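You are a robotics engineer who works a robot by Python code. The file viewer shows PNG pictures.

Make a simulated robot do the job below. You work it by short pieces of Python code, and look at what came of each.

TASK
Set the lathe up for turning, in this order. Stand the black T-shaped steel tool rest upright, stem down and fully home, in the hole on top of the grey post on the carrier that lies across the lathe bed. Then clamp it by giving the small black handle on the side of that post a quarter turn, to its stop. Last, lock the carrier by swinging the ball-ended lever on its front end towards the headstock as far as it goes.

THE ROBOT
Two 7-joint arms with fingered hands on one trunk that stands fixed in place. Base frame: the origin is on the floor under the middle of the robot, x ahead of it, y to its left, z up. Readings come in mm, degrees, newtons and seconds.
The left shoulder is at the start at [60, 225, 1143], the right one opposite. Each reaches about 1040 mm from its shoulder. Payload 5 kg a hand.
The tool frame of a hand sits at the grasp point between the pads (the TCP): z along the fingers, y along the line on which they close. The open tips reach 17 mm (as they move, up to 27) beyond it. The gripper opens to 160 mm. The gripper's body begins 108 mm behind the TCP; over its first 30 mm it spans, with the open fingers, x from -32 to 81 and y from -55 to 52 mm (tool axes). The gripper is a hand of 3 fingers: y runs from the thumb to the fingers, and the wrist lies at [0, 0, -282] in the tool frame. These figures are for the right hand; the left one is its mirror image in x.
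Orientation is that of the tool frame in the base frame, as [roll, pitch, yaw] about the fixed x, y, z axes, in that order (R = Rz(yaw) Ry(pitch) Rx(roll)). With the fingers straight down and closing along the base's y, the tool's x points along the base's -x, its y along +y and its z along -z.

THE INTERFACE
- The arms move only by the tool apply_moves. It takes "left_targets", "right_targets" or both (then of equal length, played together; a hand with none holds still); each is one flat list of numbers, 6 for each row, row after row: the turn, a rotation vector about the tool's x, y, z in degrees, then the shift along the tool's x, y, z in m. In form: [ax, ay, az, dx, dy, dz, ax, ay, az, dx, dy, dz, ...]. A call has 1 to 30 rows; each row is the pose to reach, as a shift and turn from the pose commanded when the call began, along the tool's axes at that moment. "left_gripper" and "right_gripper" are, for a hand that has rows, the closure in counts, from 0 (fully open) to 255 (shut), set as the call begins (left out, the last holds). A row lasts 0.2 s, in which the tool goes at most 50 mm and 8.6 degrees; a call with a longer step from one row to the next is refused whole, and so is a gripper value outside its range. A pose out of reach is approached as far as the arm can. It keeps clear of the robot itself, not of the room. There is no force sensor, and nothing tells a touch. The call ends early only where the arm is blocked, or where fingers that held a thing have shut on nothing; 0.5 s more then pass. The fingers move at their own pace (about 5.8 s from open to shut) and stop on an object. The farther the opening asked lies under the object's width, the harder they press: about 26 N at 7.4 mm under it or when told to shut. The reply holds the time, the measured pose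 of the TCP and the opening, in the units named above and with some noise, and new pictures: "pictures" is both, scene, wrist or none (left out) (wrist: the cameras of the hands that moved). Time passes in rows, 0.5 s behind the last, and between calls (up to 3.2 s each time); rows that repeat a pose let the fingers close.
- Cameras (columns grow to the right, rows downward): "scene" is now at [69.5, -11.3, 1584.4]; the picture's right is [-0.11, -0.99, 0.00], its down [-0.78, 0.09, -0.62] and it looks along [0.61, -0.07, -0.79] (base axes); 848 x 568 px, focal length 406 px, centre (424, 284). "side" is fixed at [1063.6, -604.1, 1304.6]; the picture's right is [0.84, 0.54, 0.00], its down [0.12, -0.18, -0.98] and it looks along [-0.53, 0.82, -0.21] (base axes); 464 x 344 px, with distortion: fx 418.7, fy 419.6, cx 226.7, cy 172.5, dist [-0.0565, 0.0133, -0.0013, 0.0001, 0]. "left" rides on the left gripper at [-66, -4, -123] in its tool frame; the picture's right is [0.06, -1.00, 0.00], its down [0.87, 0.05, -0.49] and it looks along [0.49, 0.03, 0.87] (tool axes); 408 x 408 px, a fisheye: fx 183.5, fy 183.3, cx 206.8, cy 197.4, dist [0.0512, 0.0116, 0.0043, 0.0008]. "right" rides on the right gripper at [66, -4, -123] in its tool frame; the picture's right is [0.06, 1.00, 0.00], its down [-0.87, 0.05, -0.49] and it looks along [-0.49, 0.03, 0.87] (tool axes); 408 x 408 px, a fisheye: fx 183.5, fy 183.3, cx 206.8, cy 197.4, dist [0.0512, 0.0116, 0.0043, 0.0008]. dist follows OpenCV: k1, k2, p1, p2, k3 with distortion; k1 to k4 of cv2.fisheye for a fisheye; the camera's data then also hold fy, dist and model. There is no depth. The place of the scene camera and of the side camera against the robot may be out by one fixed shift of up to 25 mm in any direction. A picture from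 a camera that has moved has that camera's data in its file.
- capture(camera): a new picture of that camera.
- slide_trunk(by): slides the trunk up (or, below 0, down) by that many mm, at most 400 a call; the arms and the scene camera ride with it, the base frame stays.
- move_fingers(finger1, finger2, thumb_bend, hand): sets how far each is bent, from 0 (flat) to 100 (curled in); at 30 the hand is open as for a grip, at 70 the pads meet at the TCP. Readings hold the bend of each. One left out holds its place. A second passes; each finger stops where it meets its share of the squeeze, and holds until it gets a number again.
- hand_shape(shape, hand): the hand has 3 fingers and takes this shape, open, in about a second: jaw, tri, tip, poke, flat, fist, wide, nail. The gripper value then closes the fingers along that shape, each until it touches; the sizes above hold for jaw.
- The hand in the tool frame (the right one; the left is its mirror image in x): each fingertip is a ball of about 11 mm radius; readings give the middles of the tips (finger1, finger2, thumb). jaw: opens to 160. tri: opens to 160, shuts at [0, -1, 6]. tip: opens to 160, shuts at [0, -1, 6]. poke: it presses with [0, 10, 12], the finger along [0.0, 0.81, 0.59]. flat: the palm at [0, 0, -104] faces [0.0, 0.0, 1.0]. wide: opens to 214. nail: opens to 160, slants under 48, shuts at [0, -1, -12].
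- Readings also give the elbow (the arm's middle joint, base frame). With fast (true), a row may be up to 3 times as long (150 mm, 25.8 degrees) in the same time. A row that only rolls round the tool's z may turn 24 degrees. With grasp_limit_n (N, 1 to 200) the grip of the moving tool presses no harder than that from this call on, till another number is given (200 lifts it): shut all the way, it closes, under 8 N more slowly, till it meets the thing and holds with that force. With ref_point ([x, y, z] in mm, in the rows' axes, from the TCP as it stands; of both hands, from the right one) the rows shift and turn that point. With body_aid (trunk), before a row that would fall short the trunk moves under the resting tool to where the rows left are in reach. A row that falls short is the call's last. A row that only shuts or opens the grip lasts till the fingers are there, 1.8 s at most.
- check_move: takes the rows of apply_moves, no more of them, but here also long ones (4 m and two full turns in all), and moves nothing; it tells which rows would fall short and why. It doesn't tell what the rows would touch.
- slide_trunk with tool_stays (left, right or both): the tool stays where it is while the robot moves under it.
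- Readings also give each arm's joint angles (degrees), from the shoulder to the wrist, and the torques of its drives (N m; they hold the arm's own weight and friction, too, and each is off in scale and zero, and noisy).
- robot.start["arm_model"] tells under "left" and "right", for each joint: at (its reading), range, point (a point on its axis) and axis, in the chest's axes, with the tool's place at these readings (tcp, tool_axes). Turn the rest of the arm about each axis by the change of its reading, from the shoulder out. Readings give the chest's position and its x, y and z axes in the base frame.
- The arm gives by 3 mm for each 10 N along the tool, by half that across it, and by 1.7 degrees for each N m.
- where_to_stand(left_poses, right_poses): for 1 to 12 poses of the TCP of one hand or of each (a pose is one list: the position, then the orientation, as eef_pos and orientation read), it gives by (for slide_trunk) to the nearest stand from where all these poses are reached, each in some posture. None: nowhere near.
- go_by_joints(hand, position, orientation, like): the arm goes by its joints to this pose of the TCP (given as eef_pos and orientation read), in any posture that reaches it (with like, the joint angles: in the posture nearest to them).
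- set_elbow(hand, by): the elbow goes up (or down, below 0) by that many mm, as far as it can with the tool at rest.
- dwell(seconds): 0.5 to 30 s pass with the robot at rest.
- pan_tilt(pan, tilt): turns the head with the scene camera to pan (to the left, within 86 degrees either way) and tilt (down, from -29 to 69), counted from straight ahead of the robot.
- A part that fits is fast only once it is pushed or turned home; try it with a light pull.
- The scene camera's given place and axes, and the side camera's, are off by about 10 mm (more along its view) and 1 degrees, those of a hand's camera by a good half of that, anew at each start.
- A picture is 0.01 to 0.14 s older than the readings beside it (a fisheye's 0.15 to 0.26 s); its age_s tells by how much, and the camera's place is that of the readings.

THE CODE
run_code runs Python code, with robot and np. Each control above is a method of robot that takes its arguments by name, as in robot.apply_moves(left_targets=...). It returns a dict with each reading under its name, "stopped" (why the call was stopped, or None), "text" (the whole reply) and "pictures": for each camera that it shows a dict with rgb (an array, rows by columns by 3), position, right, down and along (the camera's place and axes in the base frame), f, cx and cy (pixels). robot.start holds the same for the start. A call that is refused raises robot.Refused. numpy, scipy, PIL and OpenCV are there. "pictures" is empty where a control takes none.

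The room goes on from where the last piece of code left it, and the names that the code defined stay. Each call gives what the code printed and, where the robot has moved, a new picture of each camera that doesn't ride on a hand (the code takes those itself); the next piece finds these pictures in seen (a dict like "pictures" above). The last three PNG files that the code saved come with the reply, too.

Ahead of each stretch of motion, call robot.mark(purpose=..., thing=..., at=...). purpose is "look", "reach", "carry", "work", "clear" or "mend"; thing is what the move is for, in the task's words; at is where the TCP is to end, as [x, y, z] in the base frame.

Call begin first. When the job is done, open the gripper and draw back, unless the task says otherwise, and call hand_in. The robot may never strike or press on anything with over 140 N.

Request:
begin()

```text
The code runs in /workdir/runs/start0.
t: 0.0
left_eef_pos: [453.7, 277.3, 1343.2]
left_orientation: [-180.0, 0.0, -180.0]
left_opening: 159.9
left_shape: jaw
left_bend: [30.0, 30.0, 30.0]
left_fingertips: [[-15.4, 90.5, 5.8], [15.0, 91.4, 6.2], [0.1, -92.4, 4.7]]
left_joint angles: [-25.1, 3.4, -9.4, 81.5, -62.8, 124.8, 59.4]
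left_joint torques: [-4.09, -8.36, 3.81, -9.11, -0.05, -0.01, -0.07]
left_elbow: [119.1, 340.5, 1524.4]
right_eef_pos: [513.0, -142.5, 1270.3]
right_orientation: [-179.9, 0.0, -180.0]
right_opening: 160.2
right_shape: jaw
right_bend: [30.0, 30.0, 30.0]
right_fingertips: [[15.0, 90.2, 7.2], [-14.8, 90.7, 7.1], [-0.6, -92.3, 5.0]]
right_joint angles: [-15.4, 16.2, 13.5, 83.7, -56.9, 110.3, -95.4]
right_joint torques: [-7.27, -14.66, 3.13, -9.74, 0.1, -0.14, -0.28]
right_elbow: [199.3, -308.1, 1514.4]
trunk travel left (down, up): [-531.0, 59.0]
chest position: [0.3, 0.2, 1142.1]
chest axes: [[1.0, 0.0, -0.0001], [0.0, 1.0, 0.0], [0.0001, 0.0, 1.0]]
head pan, tilt: [-6.5, 51.8]
at 0 s; pictures: scene, side
```

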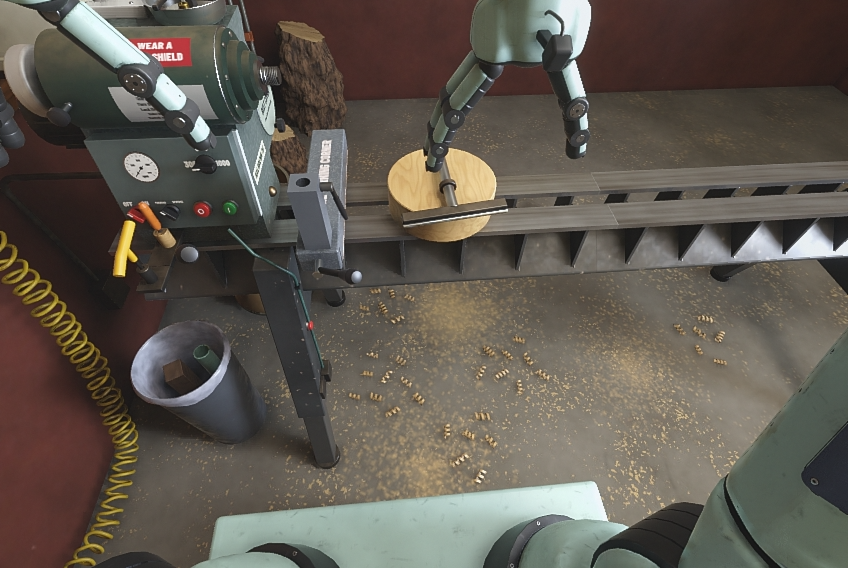

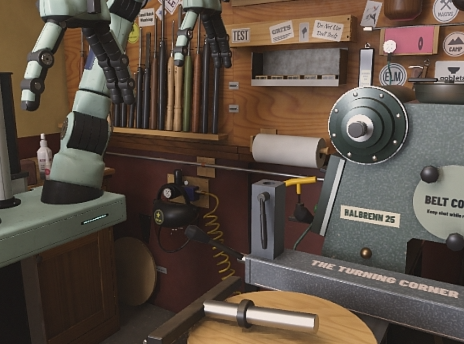

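```python
from PIL import Image
import cv2, json
s=robot.start
print(s.keys())
for k,p in s['pictures'].items():
    print(k,{a:b for a,b in p.items() if a!='rgb'})
print(json.dumps(s['arm_model'],default=lambda x:np.array(x).tolist()))
def crop(p,box,sc,name):
    im=Image.fromarray(p['rgb'] if isinstance(p,dict) else p).crop(box)
    im=im.resize((int(im.width*sc),int(im.height*sc)),Image.BICUBIC); im.save(name)
crop(s['pictures']['scene'],(270,110,530,310),5,'a.png')
crop(s['pictures']['side'],(130,160,400,344),5,'b.png')
cl=robot.capture(camera='left');cr=robot.capture(camera='right')
print(cl.keys())
Image.fromarray(np.hstack([cl['pictures']['left']['rgb'],cr['pictures']['right']['rgb']])).resize((1632,816),Image.BICUBIC).save('c.png')
```

```text
dict_keys(['stopped', 'text', 't', 'left_eef_pos', 'left_orientation', 'left_opening', 'left_shape', 'left_bend', 'left_fingertips', 'left_joint angles', 'left_joint torques', 'left_elbow', 'right_eef_pos', 'right_orientation', 'right_opening', 'right_shape', 'right_bend', 'right_fingertips', 'right_joint angles', 'right_joint torques', 'right_elbow', 'trunk travel left (down, up)', 'chest position', 'chest axes', 'head pan, tilt', 'pictures', 'arm_model'])
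scene {'position': array([  69.5,  -11.3, 1584.4]), 'right': array([-0.1139, -0.9935,  0.    ]), 'down': array([-0.7808,  0.0895, -0.6183]), 'along': array([ 0.6143, -0.0704, -0.7859]), 'f': 406.4, 'cx': 424.0, 'cy': 284.0, 'age_s': 0.03}
right {'position': array([ 445.6, -145.3, 1393.6]), 'right': array([-0.062 ,  0.9981,  0.0014]), 'down': array([0.8695, 0.0533, 0.4911]), 'along': array([ 0.4901,  0.0317, -0.8711]), 'f': 183.5, 'cx': 206.8, 'cy': 197.4, 'fy': 183.3, 'dist': array([0.0512, 0.0116, 0.0043, 0.0008]), 'model': 'fisheye', 'age_s': 0.227}
left {'position': array([ 521.6,  271.5, 1465.2]), 'right': array([-6.40e-02, -9.98e-01, -7.00e-04]), 'down': array([-0.8692,  0.0554,  0.4913]), 'along': array([-0.4903,  0.0321, -0.8709]), 'f': 183.5, 'cx': 206.8, 'cy': 197.4, 'fy': 183.3, 'dist': array([0.0512, 0.0116, 0.0043, 0.0008]), 'model': 'fisheye', 'age_s': 0.253}
side {'position': array([1063.6, -604.1, 1304.6]), 'right': array([0.8408, 0.5414, 0.    ]), 'down': array([ 0.1164, -0.1808, -0.9766]), 'along': array([-0.5287,  0.8211, -0.215 ]), 'f': 418.7, 'cx': 226.7, 'cy': 172.5, 'fy': 419.6, 'dist': array([-0.0565,  0.0133, -0.0013,  0.0001,  0.    ]), 'model': 'radial', 'age_s': 0.025}
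{"left": {"at": [-25.07, 3.37, -9.35, 81.5, -62.76, 124.76, 59.42], "range": [[-129.0, 129.0], [-84.0, 118.0], [-147.0, 147.0], [2.0, 147.0], [-164.0, 164.0], [-164.0, 164.0], [-172.0, 172.0]], "point": [[59.9, 166.2, -160.3], [59.9, 224.8, 0.1], [66.3, 263.2, 114.1], [118.7, 342.2, 381.7], [223.6, 330.8, 438.0], [453.8, 277.1, 480.7], [453.9, 277.1, 410.7]], "axis": [[-0.0001, 0.3429, 0.9394], [0.4237, 0.8509, -0.3105], [-0.0532, -0.3189, -0.9463], [0.2711, 0.9074, -0.321], [-0.9584, 0.2235, -0.1777], [-0.4408, 0.7454, 0.5001], [-0.0003, -0.0001, 1.0]], "slides": [false, false, false, false, false, false, false], "tcp": [453.9, 277.1, 198.9], "tool_axes": [[-1.0, 0.0, -0.0003], [0.0, 1.0, 0.0001], [0.0003, 0.0001, -1.0]]}, "right": {"at": [-15.36, 16.18, 13.46, 83.69, -56.89, 110.28, -95.38], "range": [[-129.0, 129.0], [-84.0, 118.0], [-147.0, 147.0], [2.0, 147.0], [-164.0, 164.0], [-164.0, 164.0], [-172.0, 172.0]], "point": [[59.9, -166.3, -160.4], [59.9, -224.9, 0.1], [92.3, -256.2, 111.8], [200.5, -308.4, 369.0], [304.9, -263.8, 406.4], [512.4, -142.6, 408.7], [512.4, -142.6, 338.7]], "axis": [[0.0001, 0.3429, -0.9394], [-0.2649, 0.9058, 0.3307], [0.2687, -0.26, 0.9275], [-0.4732, 0.8031, 0.3622], [0.8635, 0.5044, 0.0098], [0.0813, 0.8623, -0.4999], [-0.0001, 0.0004, -1.0]], "slides": [false, false, false, false, false, false, false], "tcp": [512.4, -142.5, 127.0], "tool_axes": [[-1.0, 0.0002, 0.0001], [0.0002, 1.0, 0.0004], [-0.0001, 0.0004, -1.0]]}}
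dict_keys(['stopped', 'text', 'taken', 'pictures'])
at 0 s; pictures: a.png, b.png, c.png
```

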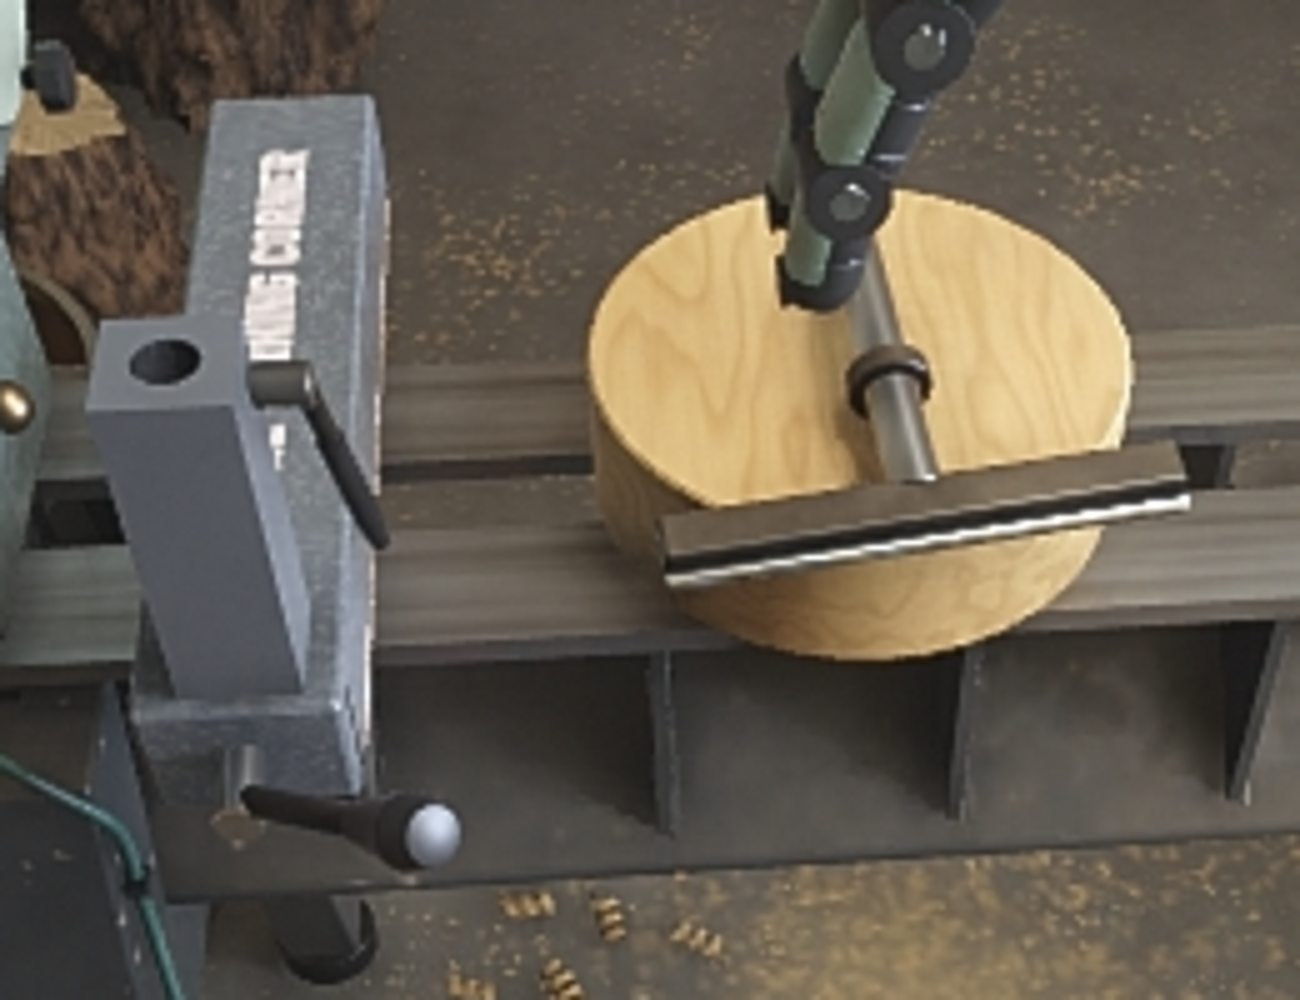

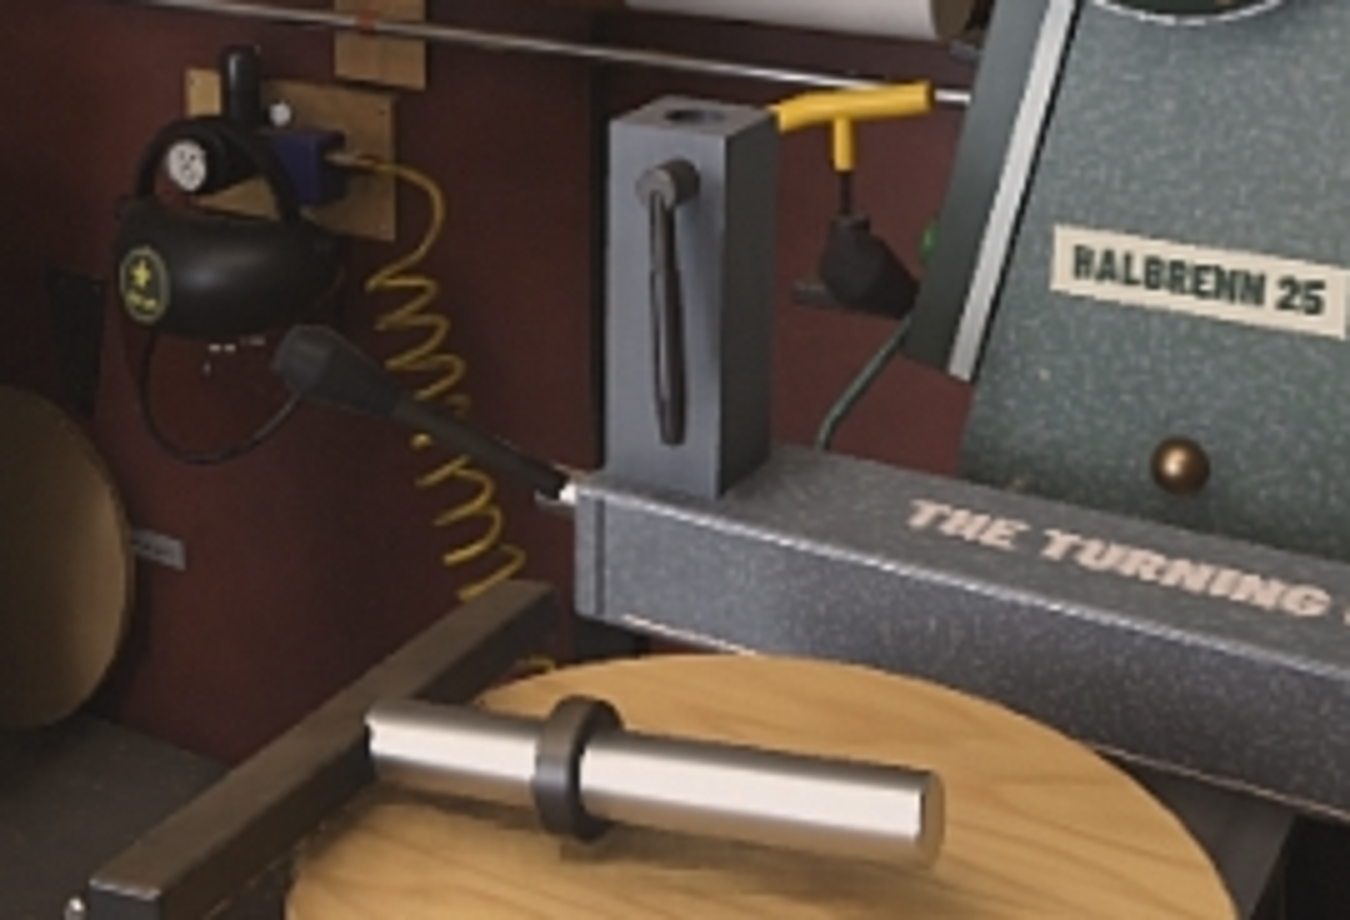

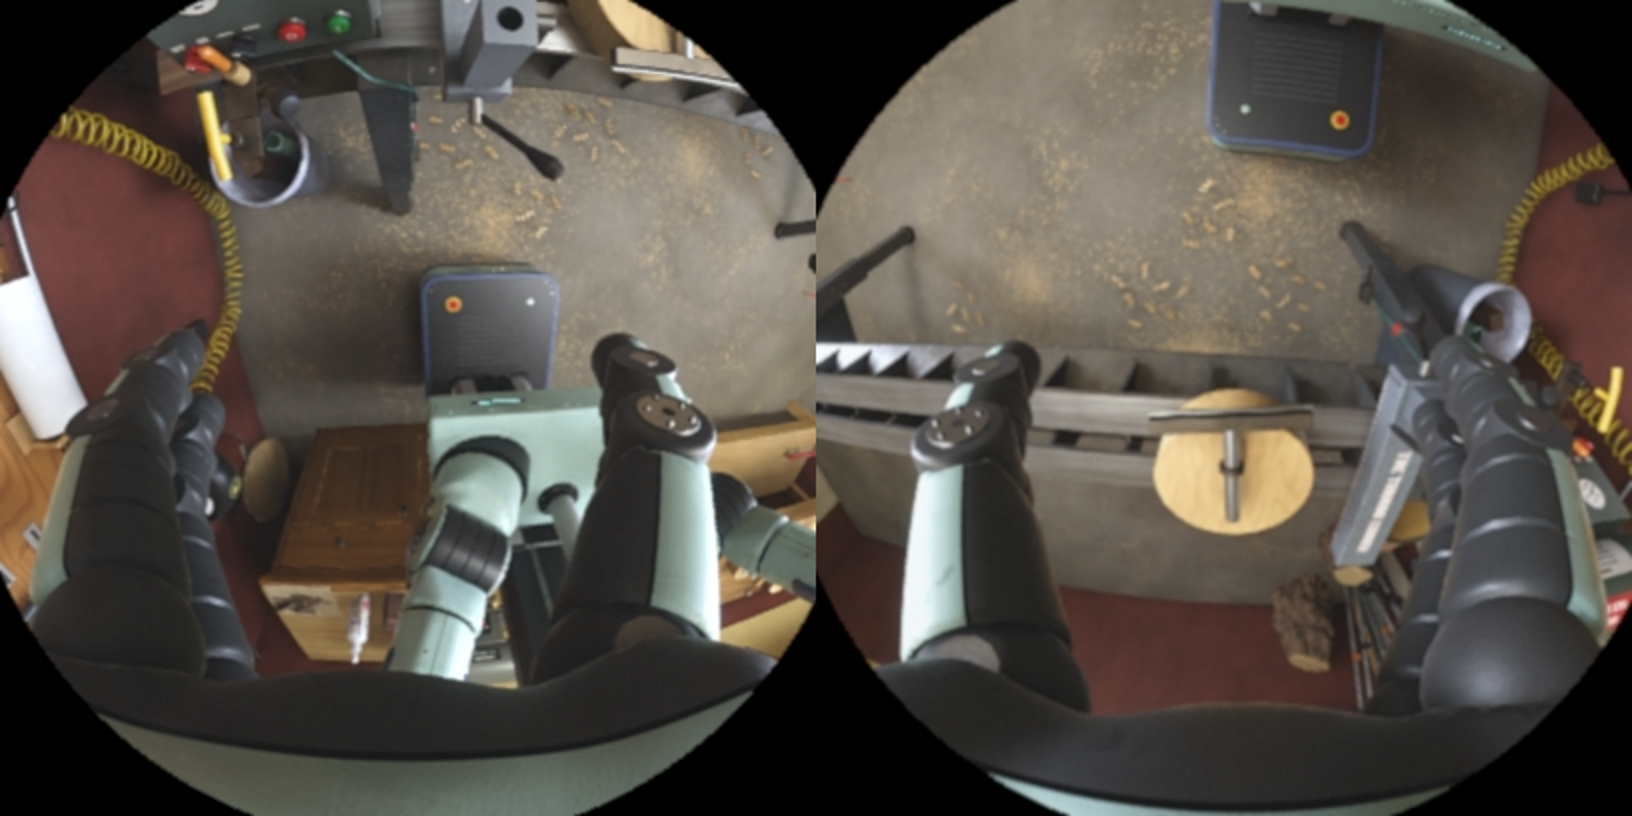

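```python
from scipy.spatial.transform import Rotation as Ro
from scipy.optimize import least_squares
from PIL import ImageDraw
def avgcap(cam,n=6):
    ps=[robot.capture(camera=cam)['pictures'][cam] for i in range(n)]
    p=dict(ps[-1]); p['rgb']=np.mean([q['rgb'].astype(float) for q in ps],0).round().astype(np.uint8)
    for k in ['position','right','down','along']:
        p[k]=np.mean([q[k] for q in ps],0)
    return p
def camR(p):
    R=np.array([p['right'],p['down'],p['along']],float).T
    u,_,vt=np.linalg.svd(R); return u@vt
def proj(p,P):
    P=np.atleast_2d(np.array(P,float)); c=(P-p['position'])@camR(p)
    fx=p['f'];fy=p.get('fy',fx);m=p.get('model')
    if m=='fisheye':
        r=np.hypot(c[:,0],c[:,1]);th=np.arctan2(r,c[:,2]);k=p['dist']
        td=th*(1+k[0]*th**2+k[1]*th**4+k[2]*th**6+k[3]*th**8)
        x=c[:,0]/r*td;y=c[:,1]/r*td
    else:
        x=c[:,0]/c[:,2];y=c[:,1]/c[:,2]
        if m=='radial':
            k1,k2,p1,p2,k3=p['dist'];r2=x*x+y*y;d=1+k1*r2+k2*r2**2+k3*r2**3
            x,y=x*d+2*p1*x*y+p2*(r2+2*x*x),y*d+p1*(r2+2*y*y)+2*p2*x*y
    return np.c_[fx*x+p['cx'],fy*y+p['cy']]
def ray(p,uv):
    fx=p['f'];fy=p.get('fy',fx);m=p.get('model')
    x=(uv[0]-p['cx'])/fx;y=(uv[1]-p['cy'])/fy
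    if m=='fisheye':
        td=np.hypot(x,y);th=td;k=p['dist']
        for i in range(30): th=td/(1+k[0]*th**2+k[1]*th**4+k[2]*th**6+k[3]*th**8)
        d=np.array([x/td*np.sin(th),y/td*np.sin(th),np.cos(th)])
    elif m=='radial':
        q=cv2.undistortPoints(np.array([[[x,y]]],float),np.eye(3),np.array(p['dist'],float))[0,0]; d=np.array([q[0],q[1],1])
    else: d=np.array([x,y,1])
    d=camR(p)@d; return d/np.linalg.norm(d)
def tri(obs):
    A=np.zeros((3,3));b=np.zeros(3)
    for p,uv in obs:
        d=ray(p,uv);M=np.eye(3)-np.outer(d,d);A+=M;b+=M@p['position']
    P=np.linalg.solve(A,b)
    return P.round(1),[ (proj(p,P)[0]-uv).round(1).tolist() for p,uv in obs]
def onz(p,uv,z):
    d=ray(p,uv);return p['position']+d*(z-p['position'][2])/d[2]
def gcrop(p,box,sc,name=None,step=10,gamma=1.0,pts=None,lines=None):
    a=p['rgb']
    if gamma!=1: a=(255*(a/255.)**gamma).astype(np.uint8)
    im=Image.fromarray(a).crop(box); im=im.resize((int(im.width*sc),int(im.height*sc)),Image.BICUBIC)
    d=ImageDraw.Draw(im)
    # pixel-edge convention: continuous coordinate u -> (u-box0)*sc
    for u in range((box[0]//step+1)*step,box[2],step):
        x=(u-box[0])*sc; d.line([x,0,x,8],fill=(255,255,0)); d.text((x+2,8),str(u),fill=(255,255,0))
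    for v in range((box[1]//step+1)*step,box[3],step):
        y=(v-box[1])*sc; d.line([0,y,8,y],fill=(255,255,0)); d.text((10,y-5),str(v),fill=(255,255,0))
    if pts is not None:
        for q in proj(p,pts):
            x=(q[0]-box[0])*sc;y=(q[1]-box[1])*sc; d.ellipse([x-2,y-2,x+2,y+2],fill=(255,0,0))
    if lines is not None:
        for L in lines:
            q=proj(p,L); d.line([((a[0]-box[0])*sc,(a[1]-box[1])*sc) for a in q],fill=(0,255,0),width=1)
    if name: im.save(name)
    return im
P0={c:avgcap(c) for c in ['scene','side','left','right']}
for c in P0: print(c,P0[c]['position'],P0[c]['along'])
gcrop(P0['scene'],(275,160,375,300),9,'a.png',gamma=.7)
gcrop(P0['side'],(175,170,305,295),9,'b.png',gamma=.6)
gcrop(P0['left'],(210,0,380,100),9,'c.png',gamma=.8)
```

```text
scene [  69.5  -11.3 1584.4] [ 0.6143 -0.0704 -0.7859]
side [1063.6 -604.1 1304.6] [-0.5287  0.8211 -0.215 ]
left [ 521.6  271.5 1465.2] [-0.4903  0.0321 -0.8709]
right [ 445.6 -145.3 1393.6] [ 0.4901  0.0317 -0.8711]
at 0 s; pictures: a.png, b.png, c.png
```

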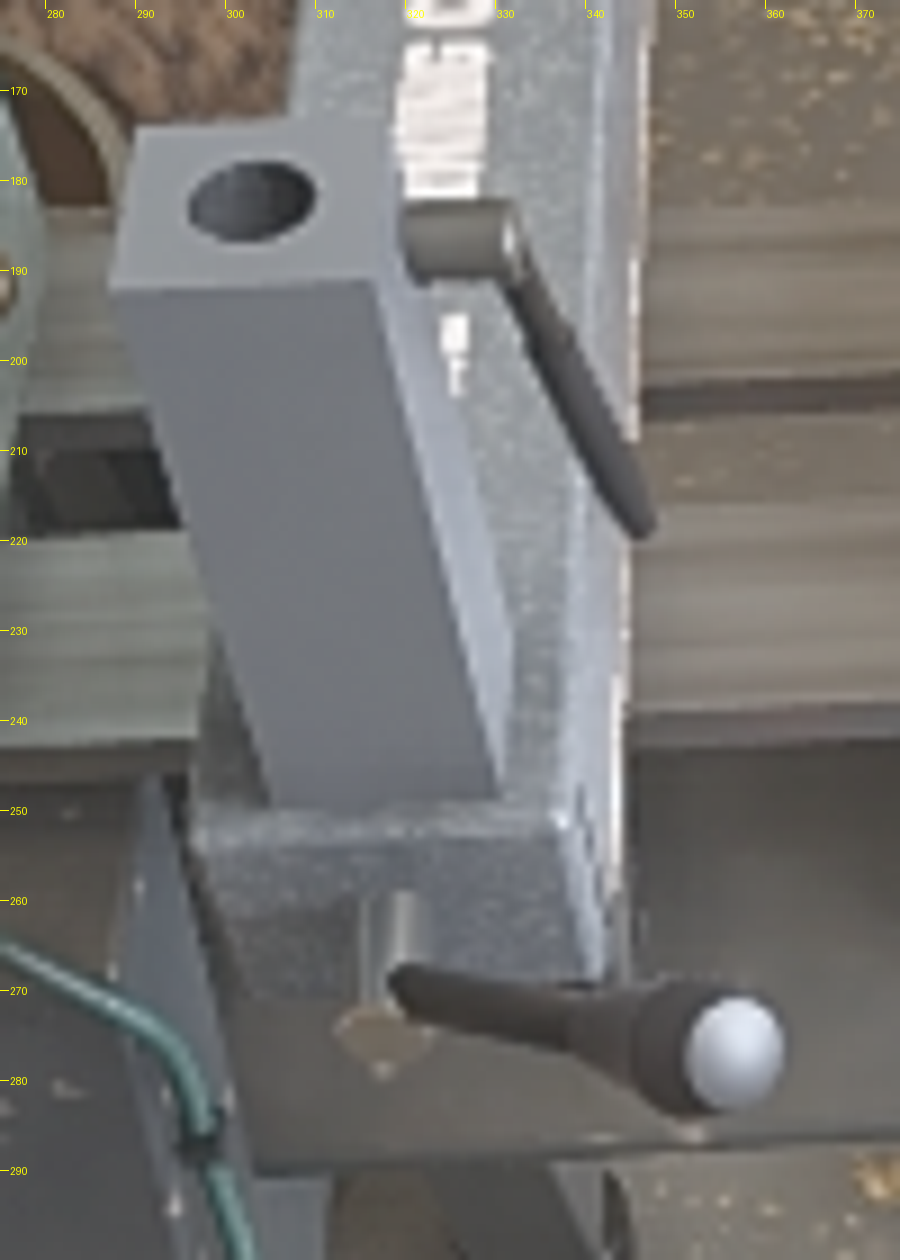

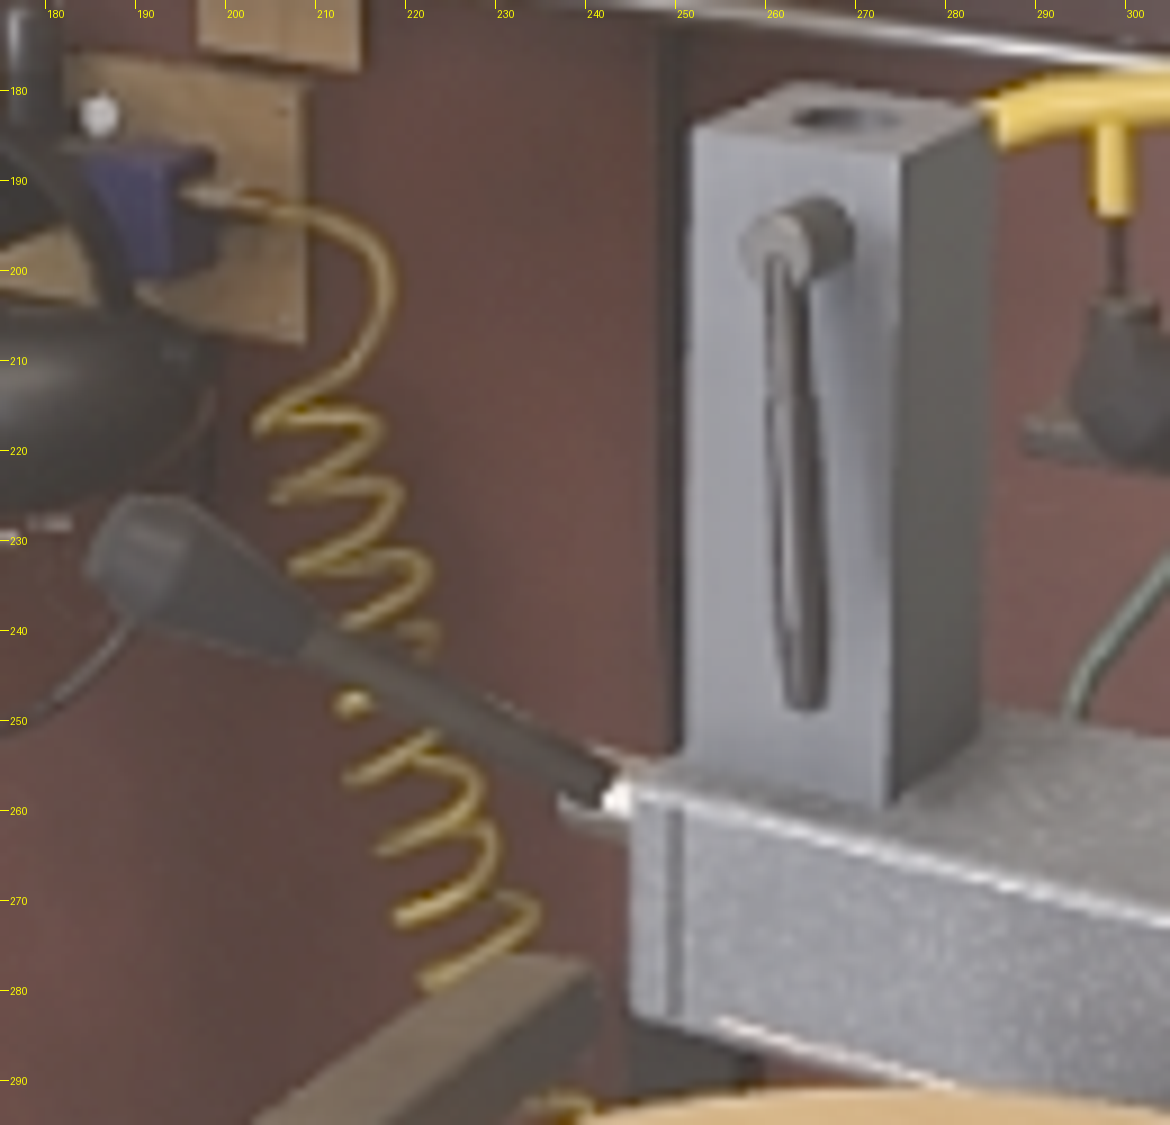

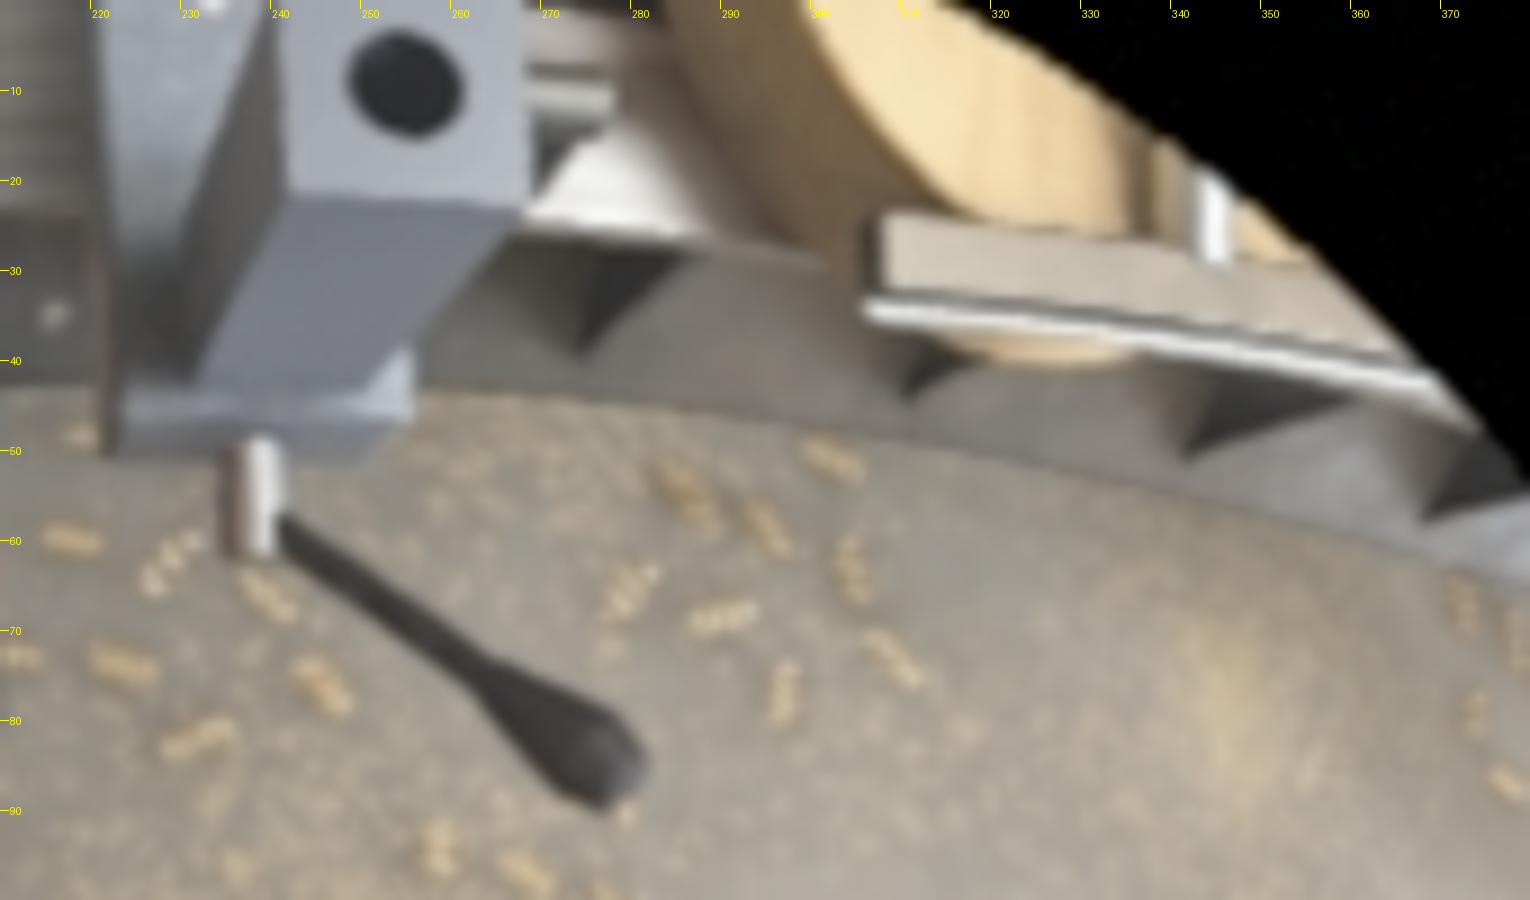

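```python
gcrop(P0['scene'],(380,140,520,250),9,'a.png',gamma=.7)
gcrop(P0['side'],(130,265,390,344),6,'b.png',gamma=.6)
gcrop(P0['right'],(155,170,320,300),9,'c.png',gamma=.8)
```

```text
at 0 s; pictures: a.png, b.png, c.png
```

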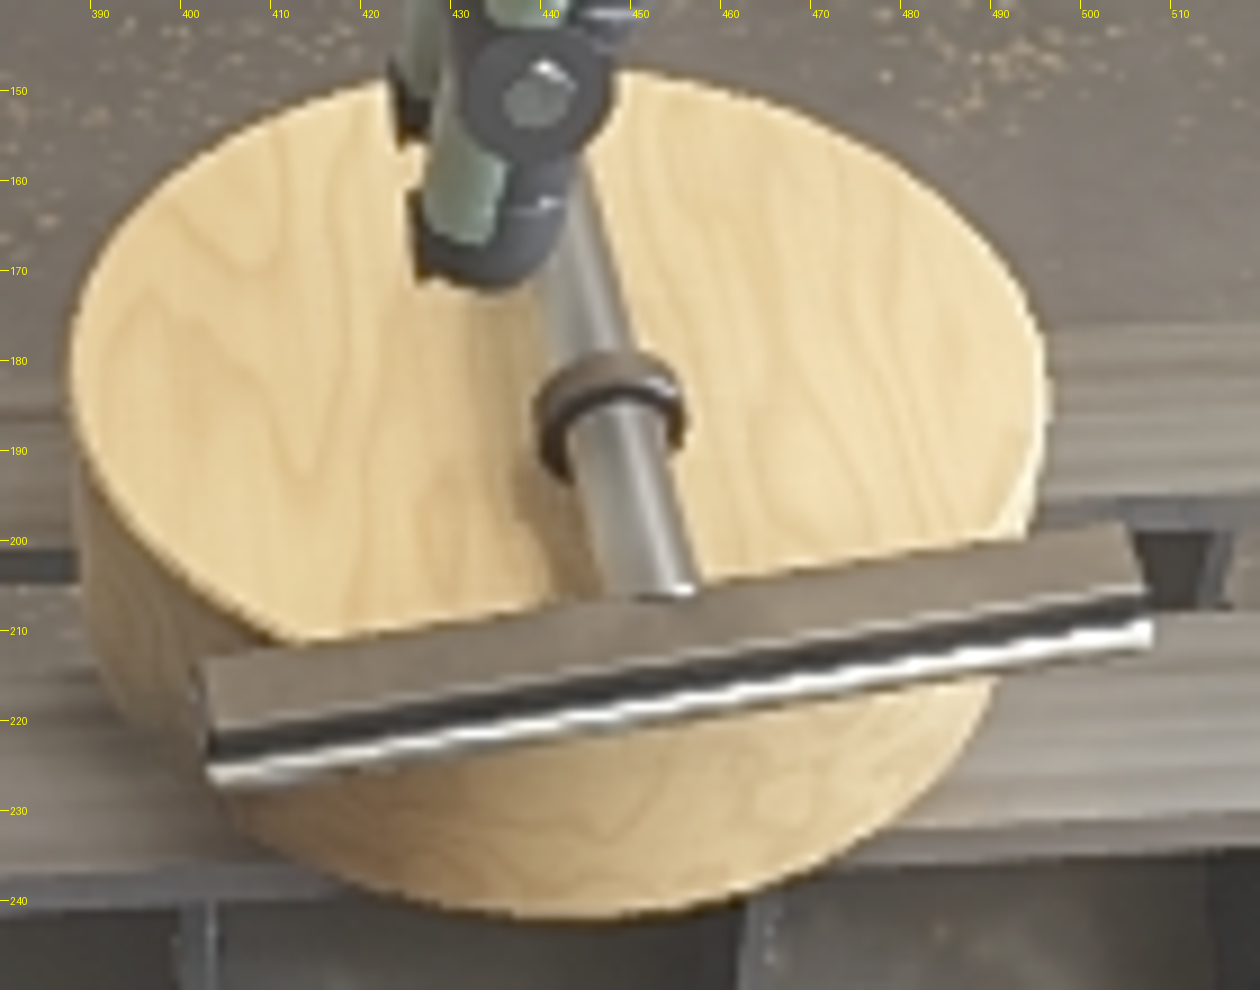

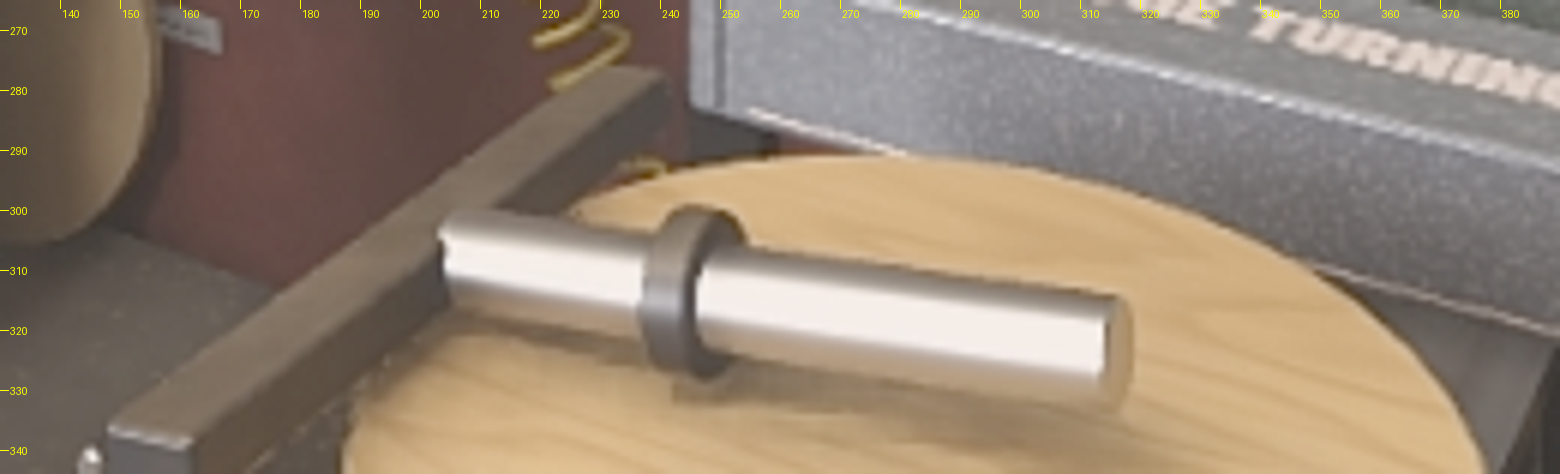

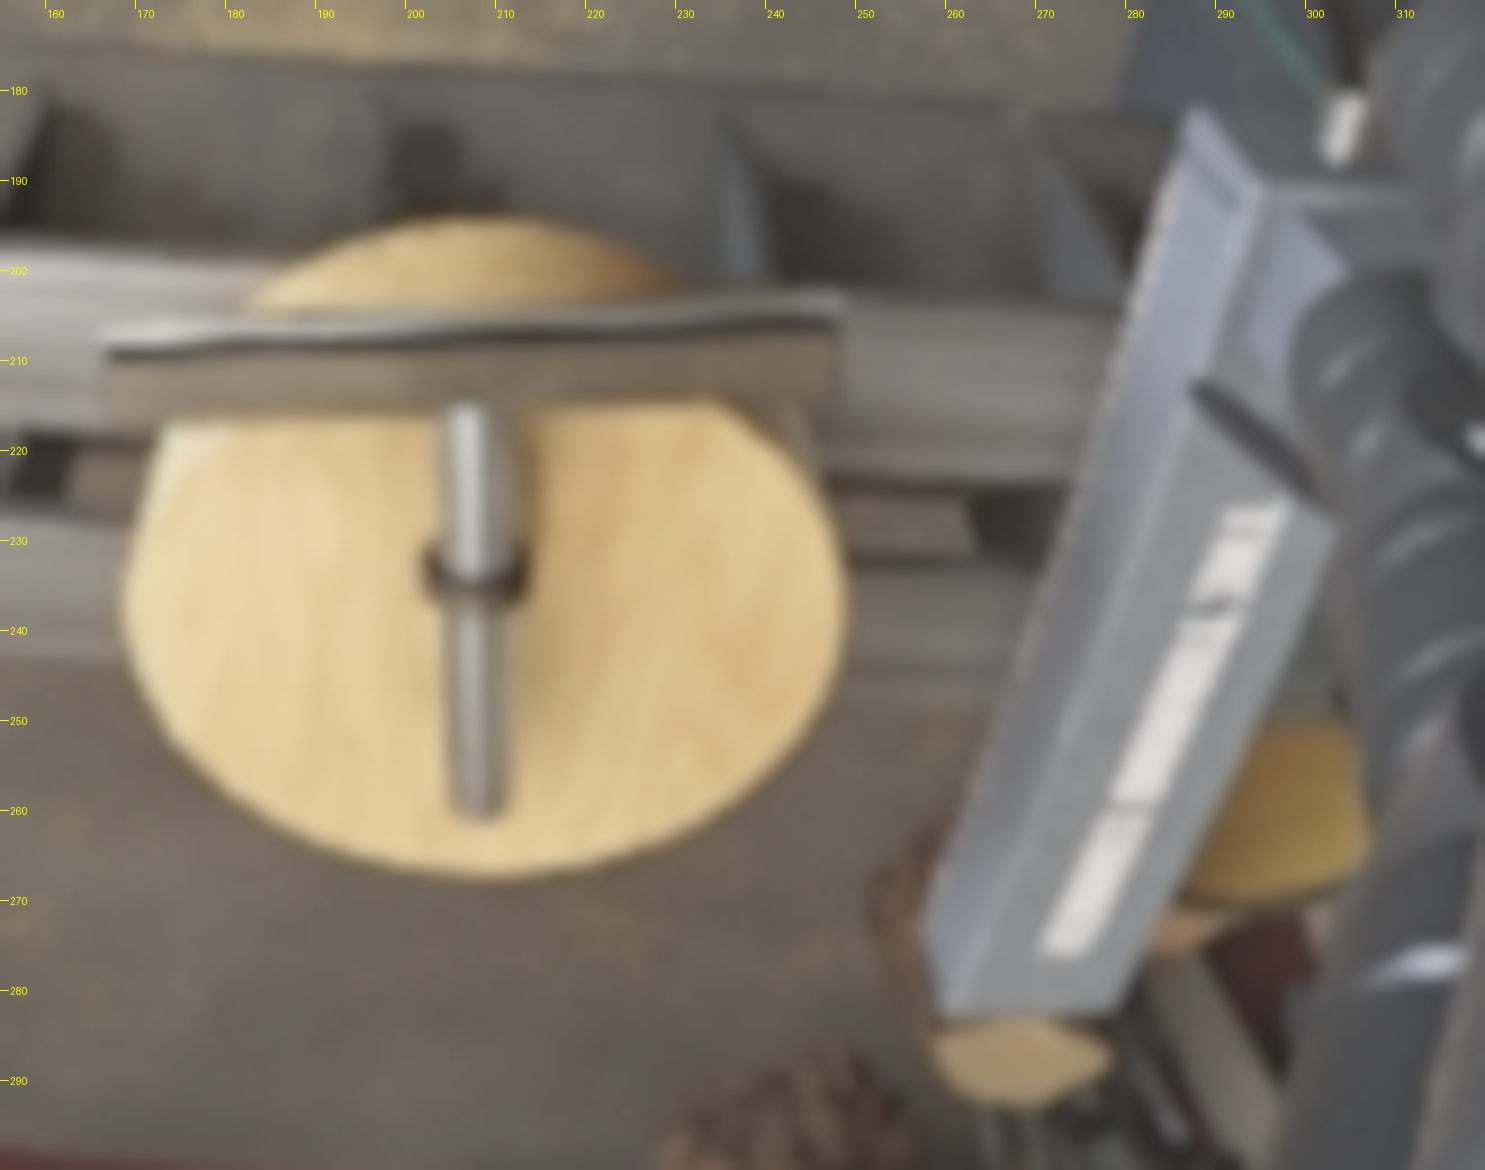

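```python
OB={
'hole':dict(scene=(303.0,182.3),side=(269.3,183.2),left=(255.1,9.5)),
'pFL':dict(scene=(287.3,192.1),left=(242.2,21.5),side=(262.8,179.2)),
'pFR':dict(scene=(316.5,191.2),left=(269,23),side=(252,184.3)),
'pBR':dict(scene=(318.5,173.2),side=(275,187.2)),
'pBL':dict(scene=(290.2,174.2),side=(286,182)),
'bFR':dict(scene=(330.6,249),side=(250.8,253.8),left=(251,43.5),right=(298.5,193.5)),
'bBR':dict(scene=(332,231),side=(273.8,259.7),right=(304.6,200)),
'htip':dict(scene=(346.3,218.5),side=(264.6,248.5),right=(287.5,212.8)),
'hub':dict(scene=(332,186.5),side=(261,197.5)),
'ball':dict(scene=(356.6,277),side=(187,229.5),left=(279.5,86)),
'barLs':dict(scene=(402.3,213.3),side=(240.5,277),left=(308,23.5),right=(248,214)),
'barLr':dict(scene=(403,221.3),side=(231.5,276),left=(308.3,32),right=(248,206.7)),
'barRs':dict(scene=(504.6,198),side=(161.8,338.7),right=(166.5,217.3)),
'barRr':dict(scene=(507,205.5),side=(148.3,336.5),right=(166.5,210.3)),
'collar':dict(scene=(447.8,186.5),side=(245.5,313.5),right=(207.8,233.5)),
'stemend':dict(side=(316.3,324),right=(208.3,258.8)),
'rodL':dict(scene=(403,226),left=(306,34.3),right=(248.5,203.3)),
'rodR':dict(scene=(508,210.5),side=(145,342),right=(166,207.7)),
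'shaftend':dict(scene=(317.5,274.8),left=(237.5,61.5),right=(304.5,180.5)),
'carBR':dict(scene=(344.5,129.5),right=(259.5,282.5)),
}
for k,o in OB.items(): print(k,*tri([(P0[c],np.array(uv)) for c,uv in o.items()]))
def tips(r,h):
    R=Ro.from_euler('xyz',r[h+'_orientation'],degrees=True).as_matrix()
    return np.array(r[h+'_eef_pos'])+np.array(r[h+'_fingertips'])@R.T
T=np.vstack([tips(s,'left'),tips(s,'right')])
gcrop(P0['scene'],(160,90,620,190),3.5,'a.png',step=20,pts=T)
gcrop(P0['side'],(0,0,250,130),6,'b.png',pts=T,gamma=.7)
```

```text
hole [ 696.1  153.7 1101.7] [[-6.0, 6.6], [6.7, -1.8], [10.8, 1.4]]
pFL [ 669.3  179.  1102.8] [[-5.9, 6.8], [11.1, 1.8], [7.1, -2.2]]
pFR [ 670.8  127.7 1100. ] [[-5.9, 6.3], [10.8, 2.2], [7.1, -1.1]]
pBR [ 720.3  110.1 1107.8] [[2.2, 3.3], [2.3, -2.8]]
pBL [ 720.2  161.7 1108.6] [[2.5, 3.9], [2.4, -3.1]]
bFR [668.5 131.7 950.4] [[-6.4, 5.2], [7.0, -2.8], [6.6, 2.8], [-2.6, 0.8]]
bBR [700.8 133.4 958.5] [[-8.8, 9.5], [-2.0, -9.3], [-10.2, 5.1]]
htip [711.5  84.9 993.1] [[-2.7, 4.9], [1.4, -5.1], [-4.5, 1.3]]
hub [ 702.1   87.6 1089.4] [[2.2, 3.1], [2.4, -2.6]]
ball [552.4  67.6 993.4] [[-4.4, 4.6], [8.6, 0.9], [8.0, 3.6]]
barLs [732.2 -21.1 974.7] [[-8.4, 6.0], [7.5, -1.8], [7.1, 3.1], [-3.7, 1.2]]
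barLr [711.7 -22.3 970.3] [[-7.8, 5.9], [6.0, -1.1], [6.5, 2.6], [-3.2, 1.5]]
barRs [ 744.4 -254.2  991.6] [[-6.1, 3.5], [2.4, -3.4], [-6.2, 0.7]]
barRr [ 723.3 -254.9  987.9] [[-6.3, 3.7], [3.2, -3.8], [-6.7, 0.5]]
collar [ 798.  -137.1  988.8] [[-5.3, 4.4], [1.9, -5.1], [-5.9, 1.1]]
stemend [ 896.2 -114.6  988.6] [[2.6, -2.4], [-0.8, -1.2]]
rodL [713.9 -18.7 955.7] [[-9.1, 5.5], [4.9, 0.8], [-3.5, 2.8]]
rodR [ 719.1 -257.4  979. ] [[-6.3, 2.9], [3.1, -3.4], [-6.6, 0.0]]
shaftend [638.9 167.4 911.9] [[-7.3, 3.2], [4.4, -1.6], [-1.3, 0.2]]
carBR [ 985.4   75.3 1034.8] [[1.3, 3.4], [0.7, 2.2]]
at 0 s; pictures: a.png, b.png
```

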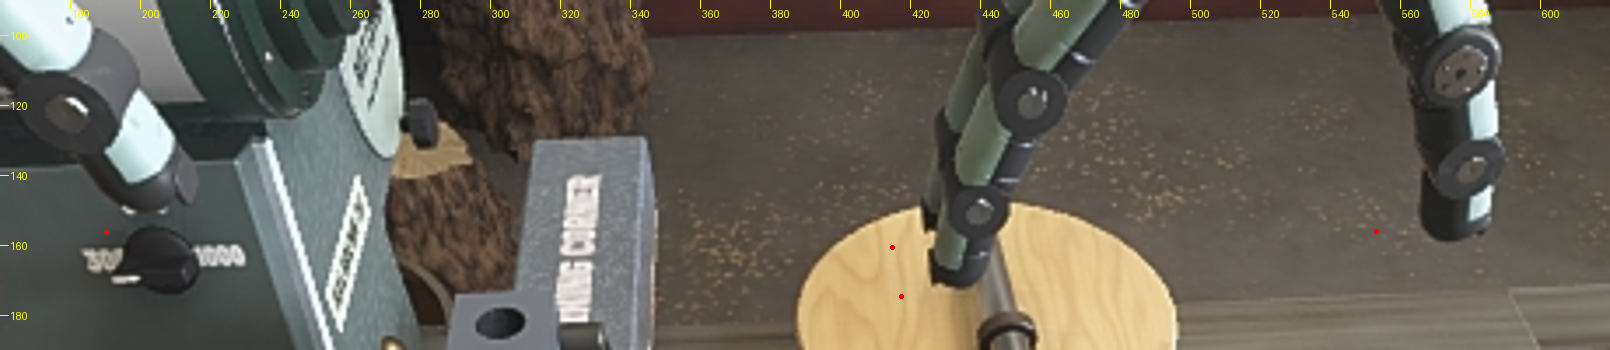

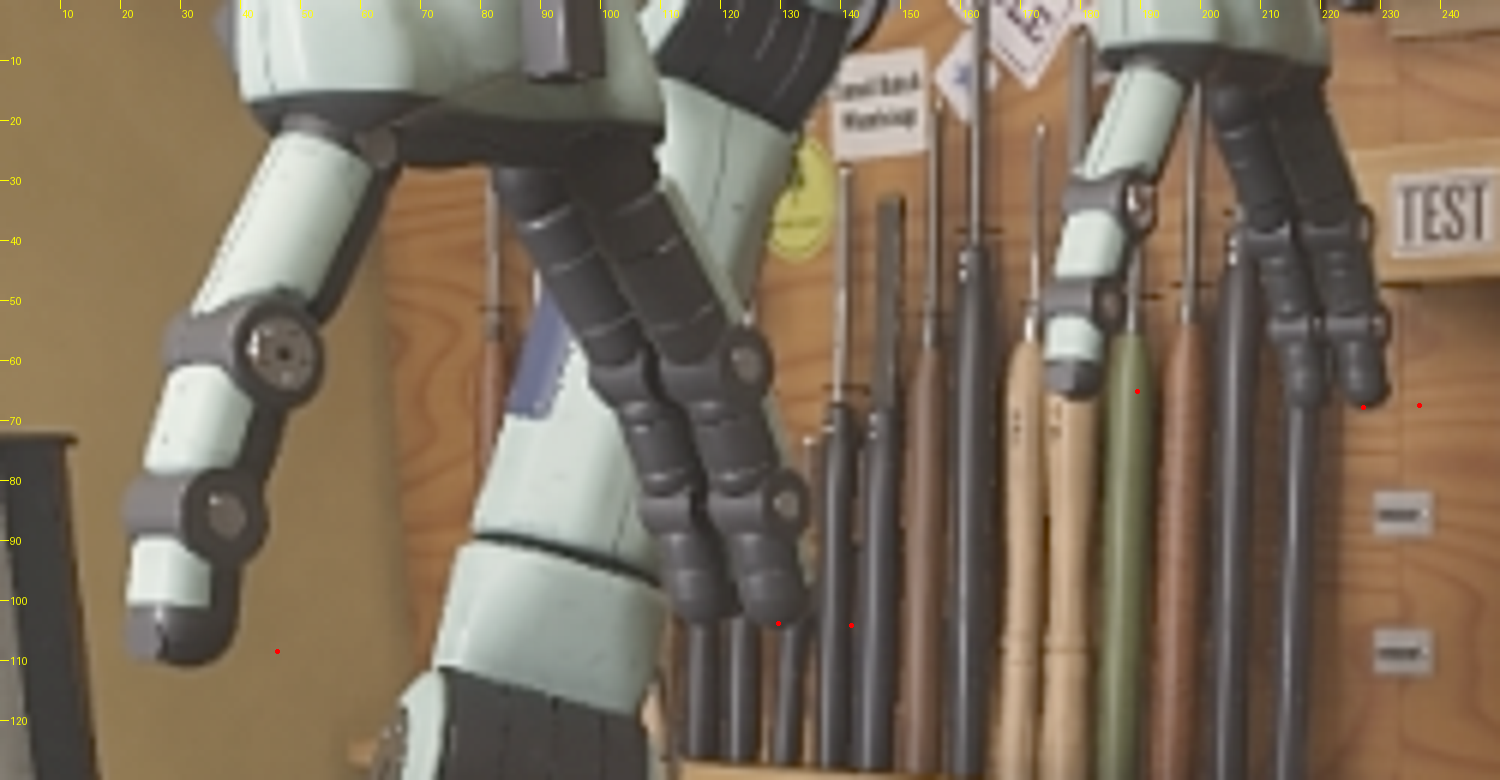

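```python
def hcat(ims,name):
    W=sum(i.width for i in ims);H=max(i.height for i in ims);o=Image.new('RGB',(W,H));x=0
    for i in ims:o.paste(i,(x,0));x+=i.width
    o.save(name)
def sph(p,C,r,n=40):
    d=C-p['position'];L=np.linalg.norm(d);d/=L
    a=np.cross(d,[0.3,0.5,0.8]);a/=np.linalg.norm(a);b=np.cross(d,a)
    rr=r*np.sqrt(1-(r/L)**2);c=C-d*r*r/L
    t=np.linspace(0,2*np.pi,n);return c+rr*(np.outer(np.cos(t),a)+np.outer(np.sin(t),b))
p=P0['right'];L=[sph(p,t,11) for t in T[3:]]
hcat([gcrop(p,(50,150,130,230),9,pts=T[3:],lines=L,gamma=.6),gcrop(p,(280,150,360,240),9,pts=T[3:],lines=L,gamma=.6)],'a.png')
p=P0['left'];L=[sph(p,t,11) for t in T[:3]]
hcat([gcrop(p,(50,150,130,240),9,pts=T[:3],lines=L,gamma=.6),gcrop(p,(280,150,360,230),9,pts=T[:3],lines=L,gamma=.6)],'b.png')
p=P0['scene'];L=[sph(p,t,11) for t in T]
hcat([gcrop(p,(165,110,225,170),9,pts=T,lines=L,gamma=.6),gcrop(p,(405,125,465,185),9,pts=T,lines=L,gamma=.6),gcrop(p,(540,115,600,175),9,pts=T,lines=L,gamma=.6)],'c.png')
```

```text
at 0 s; pictures: a.png, b.png, c.png
```

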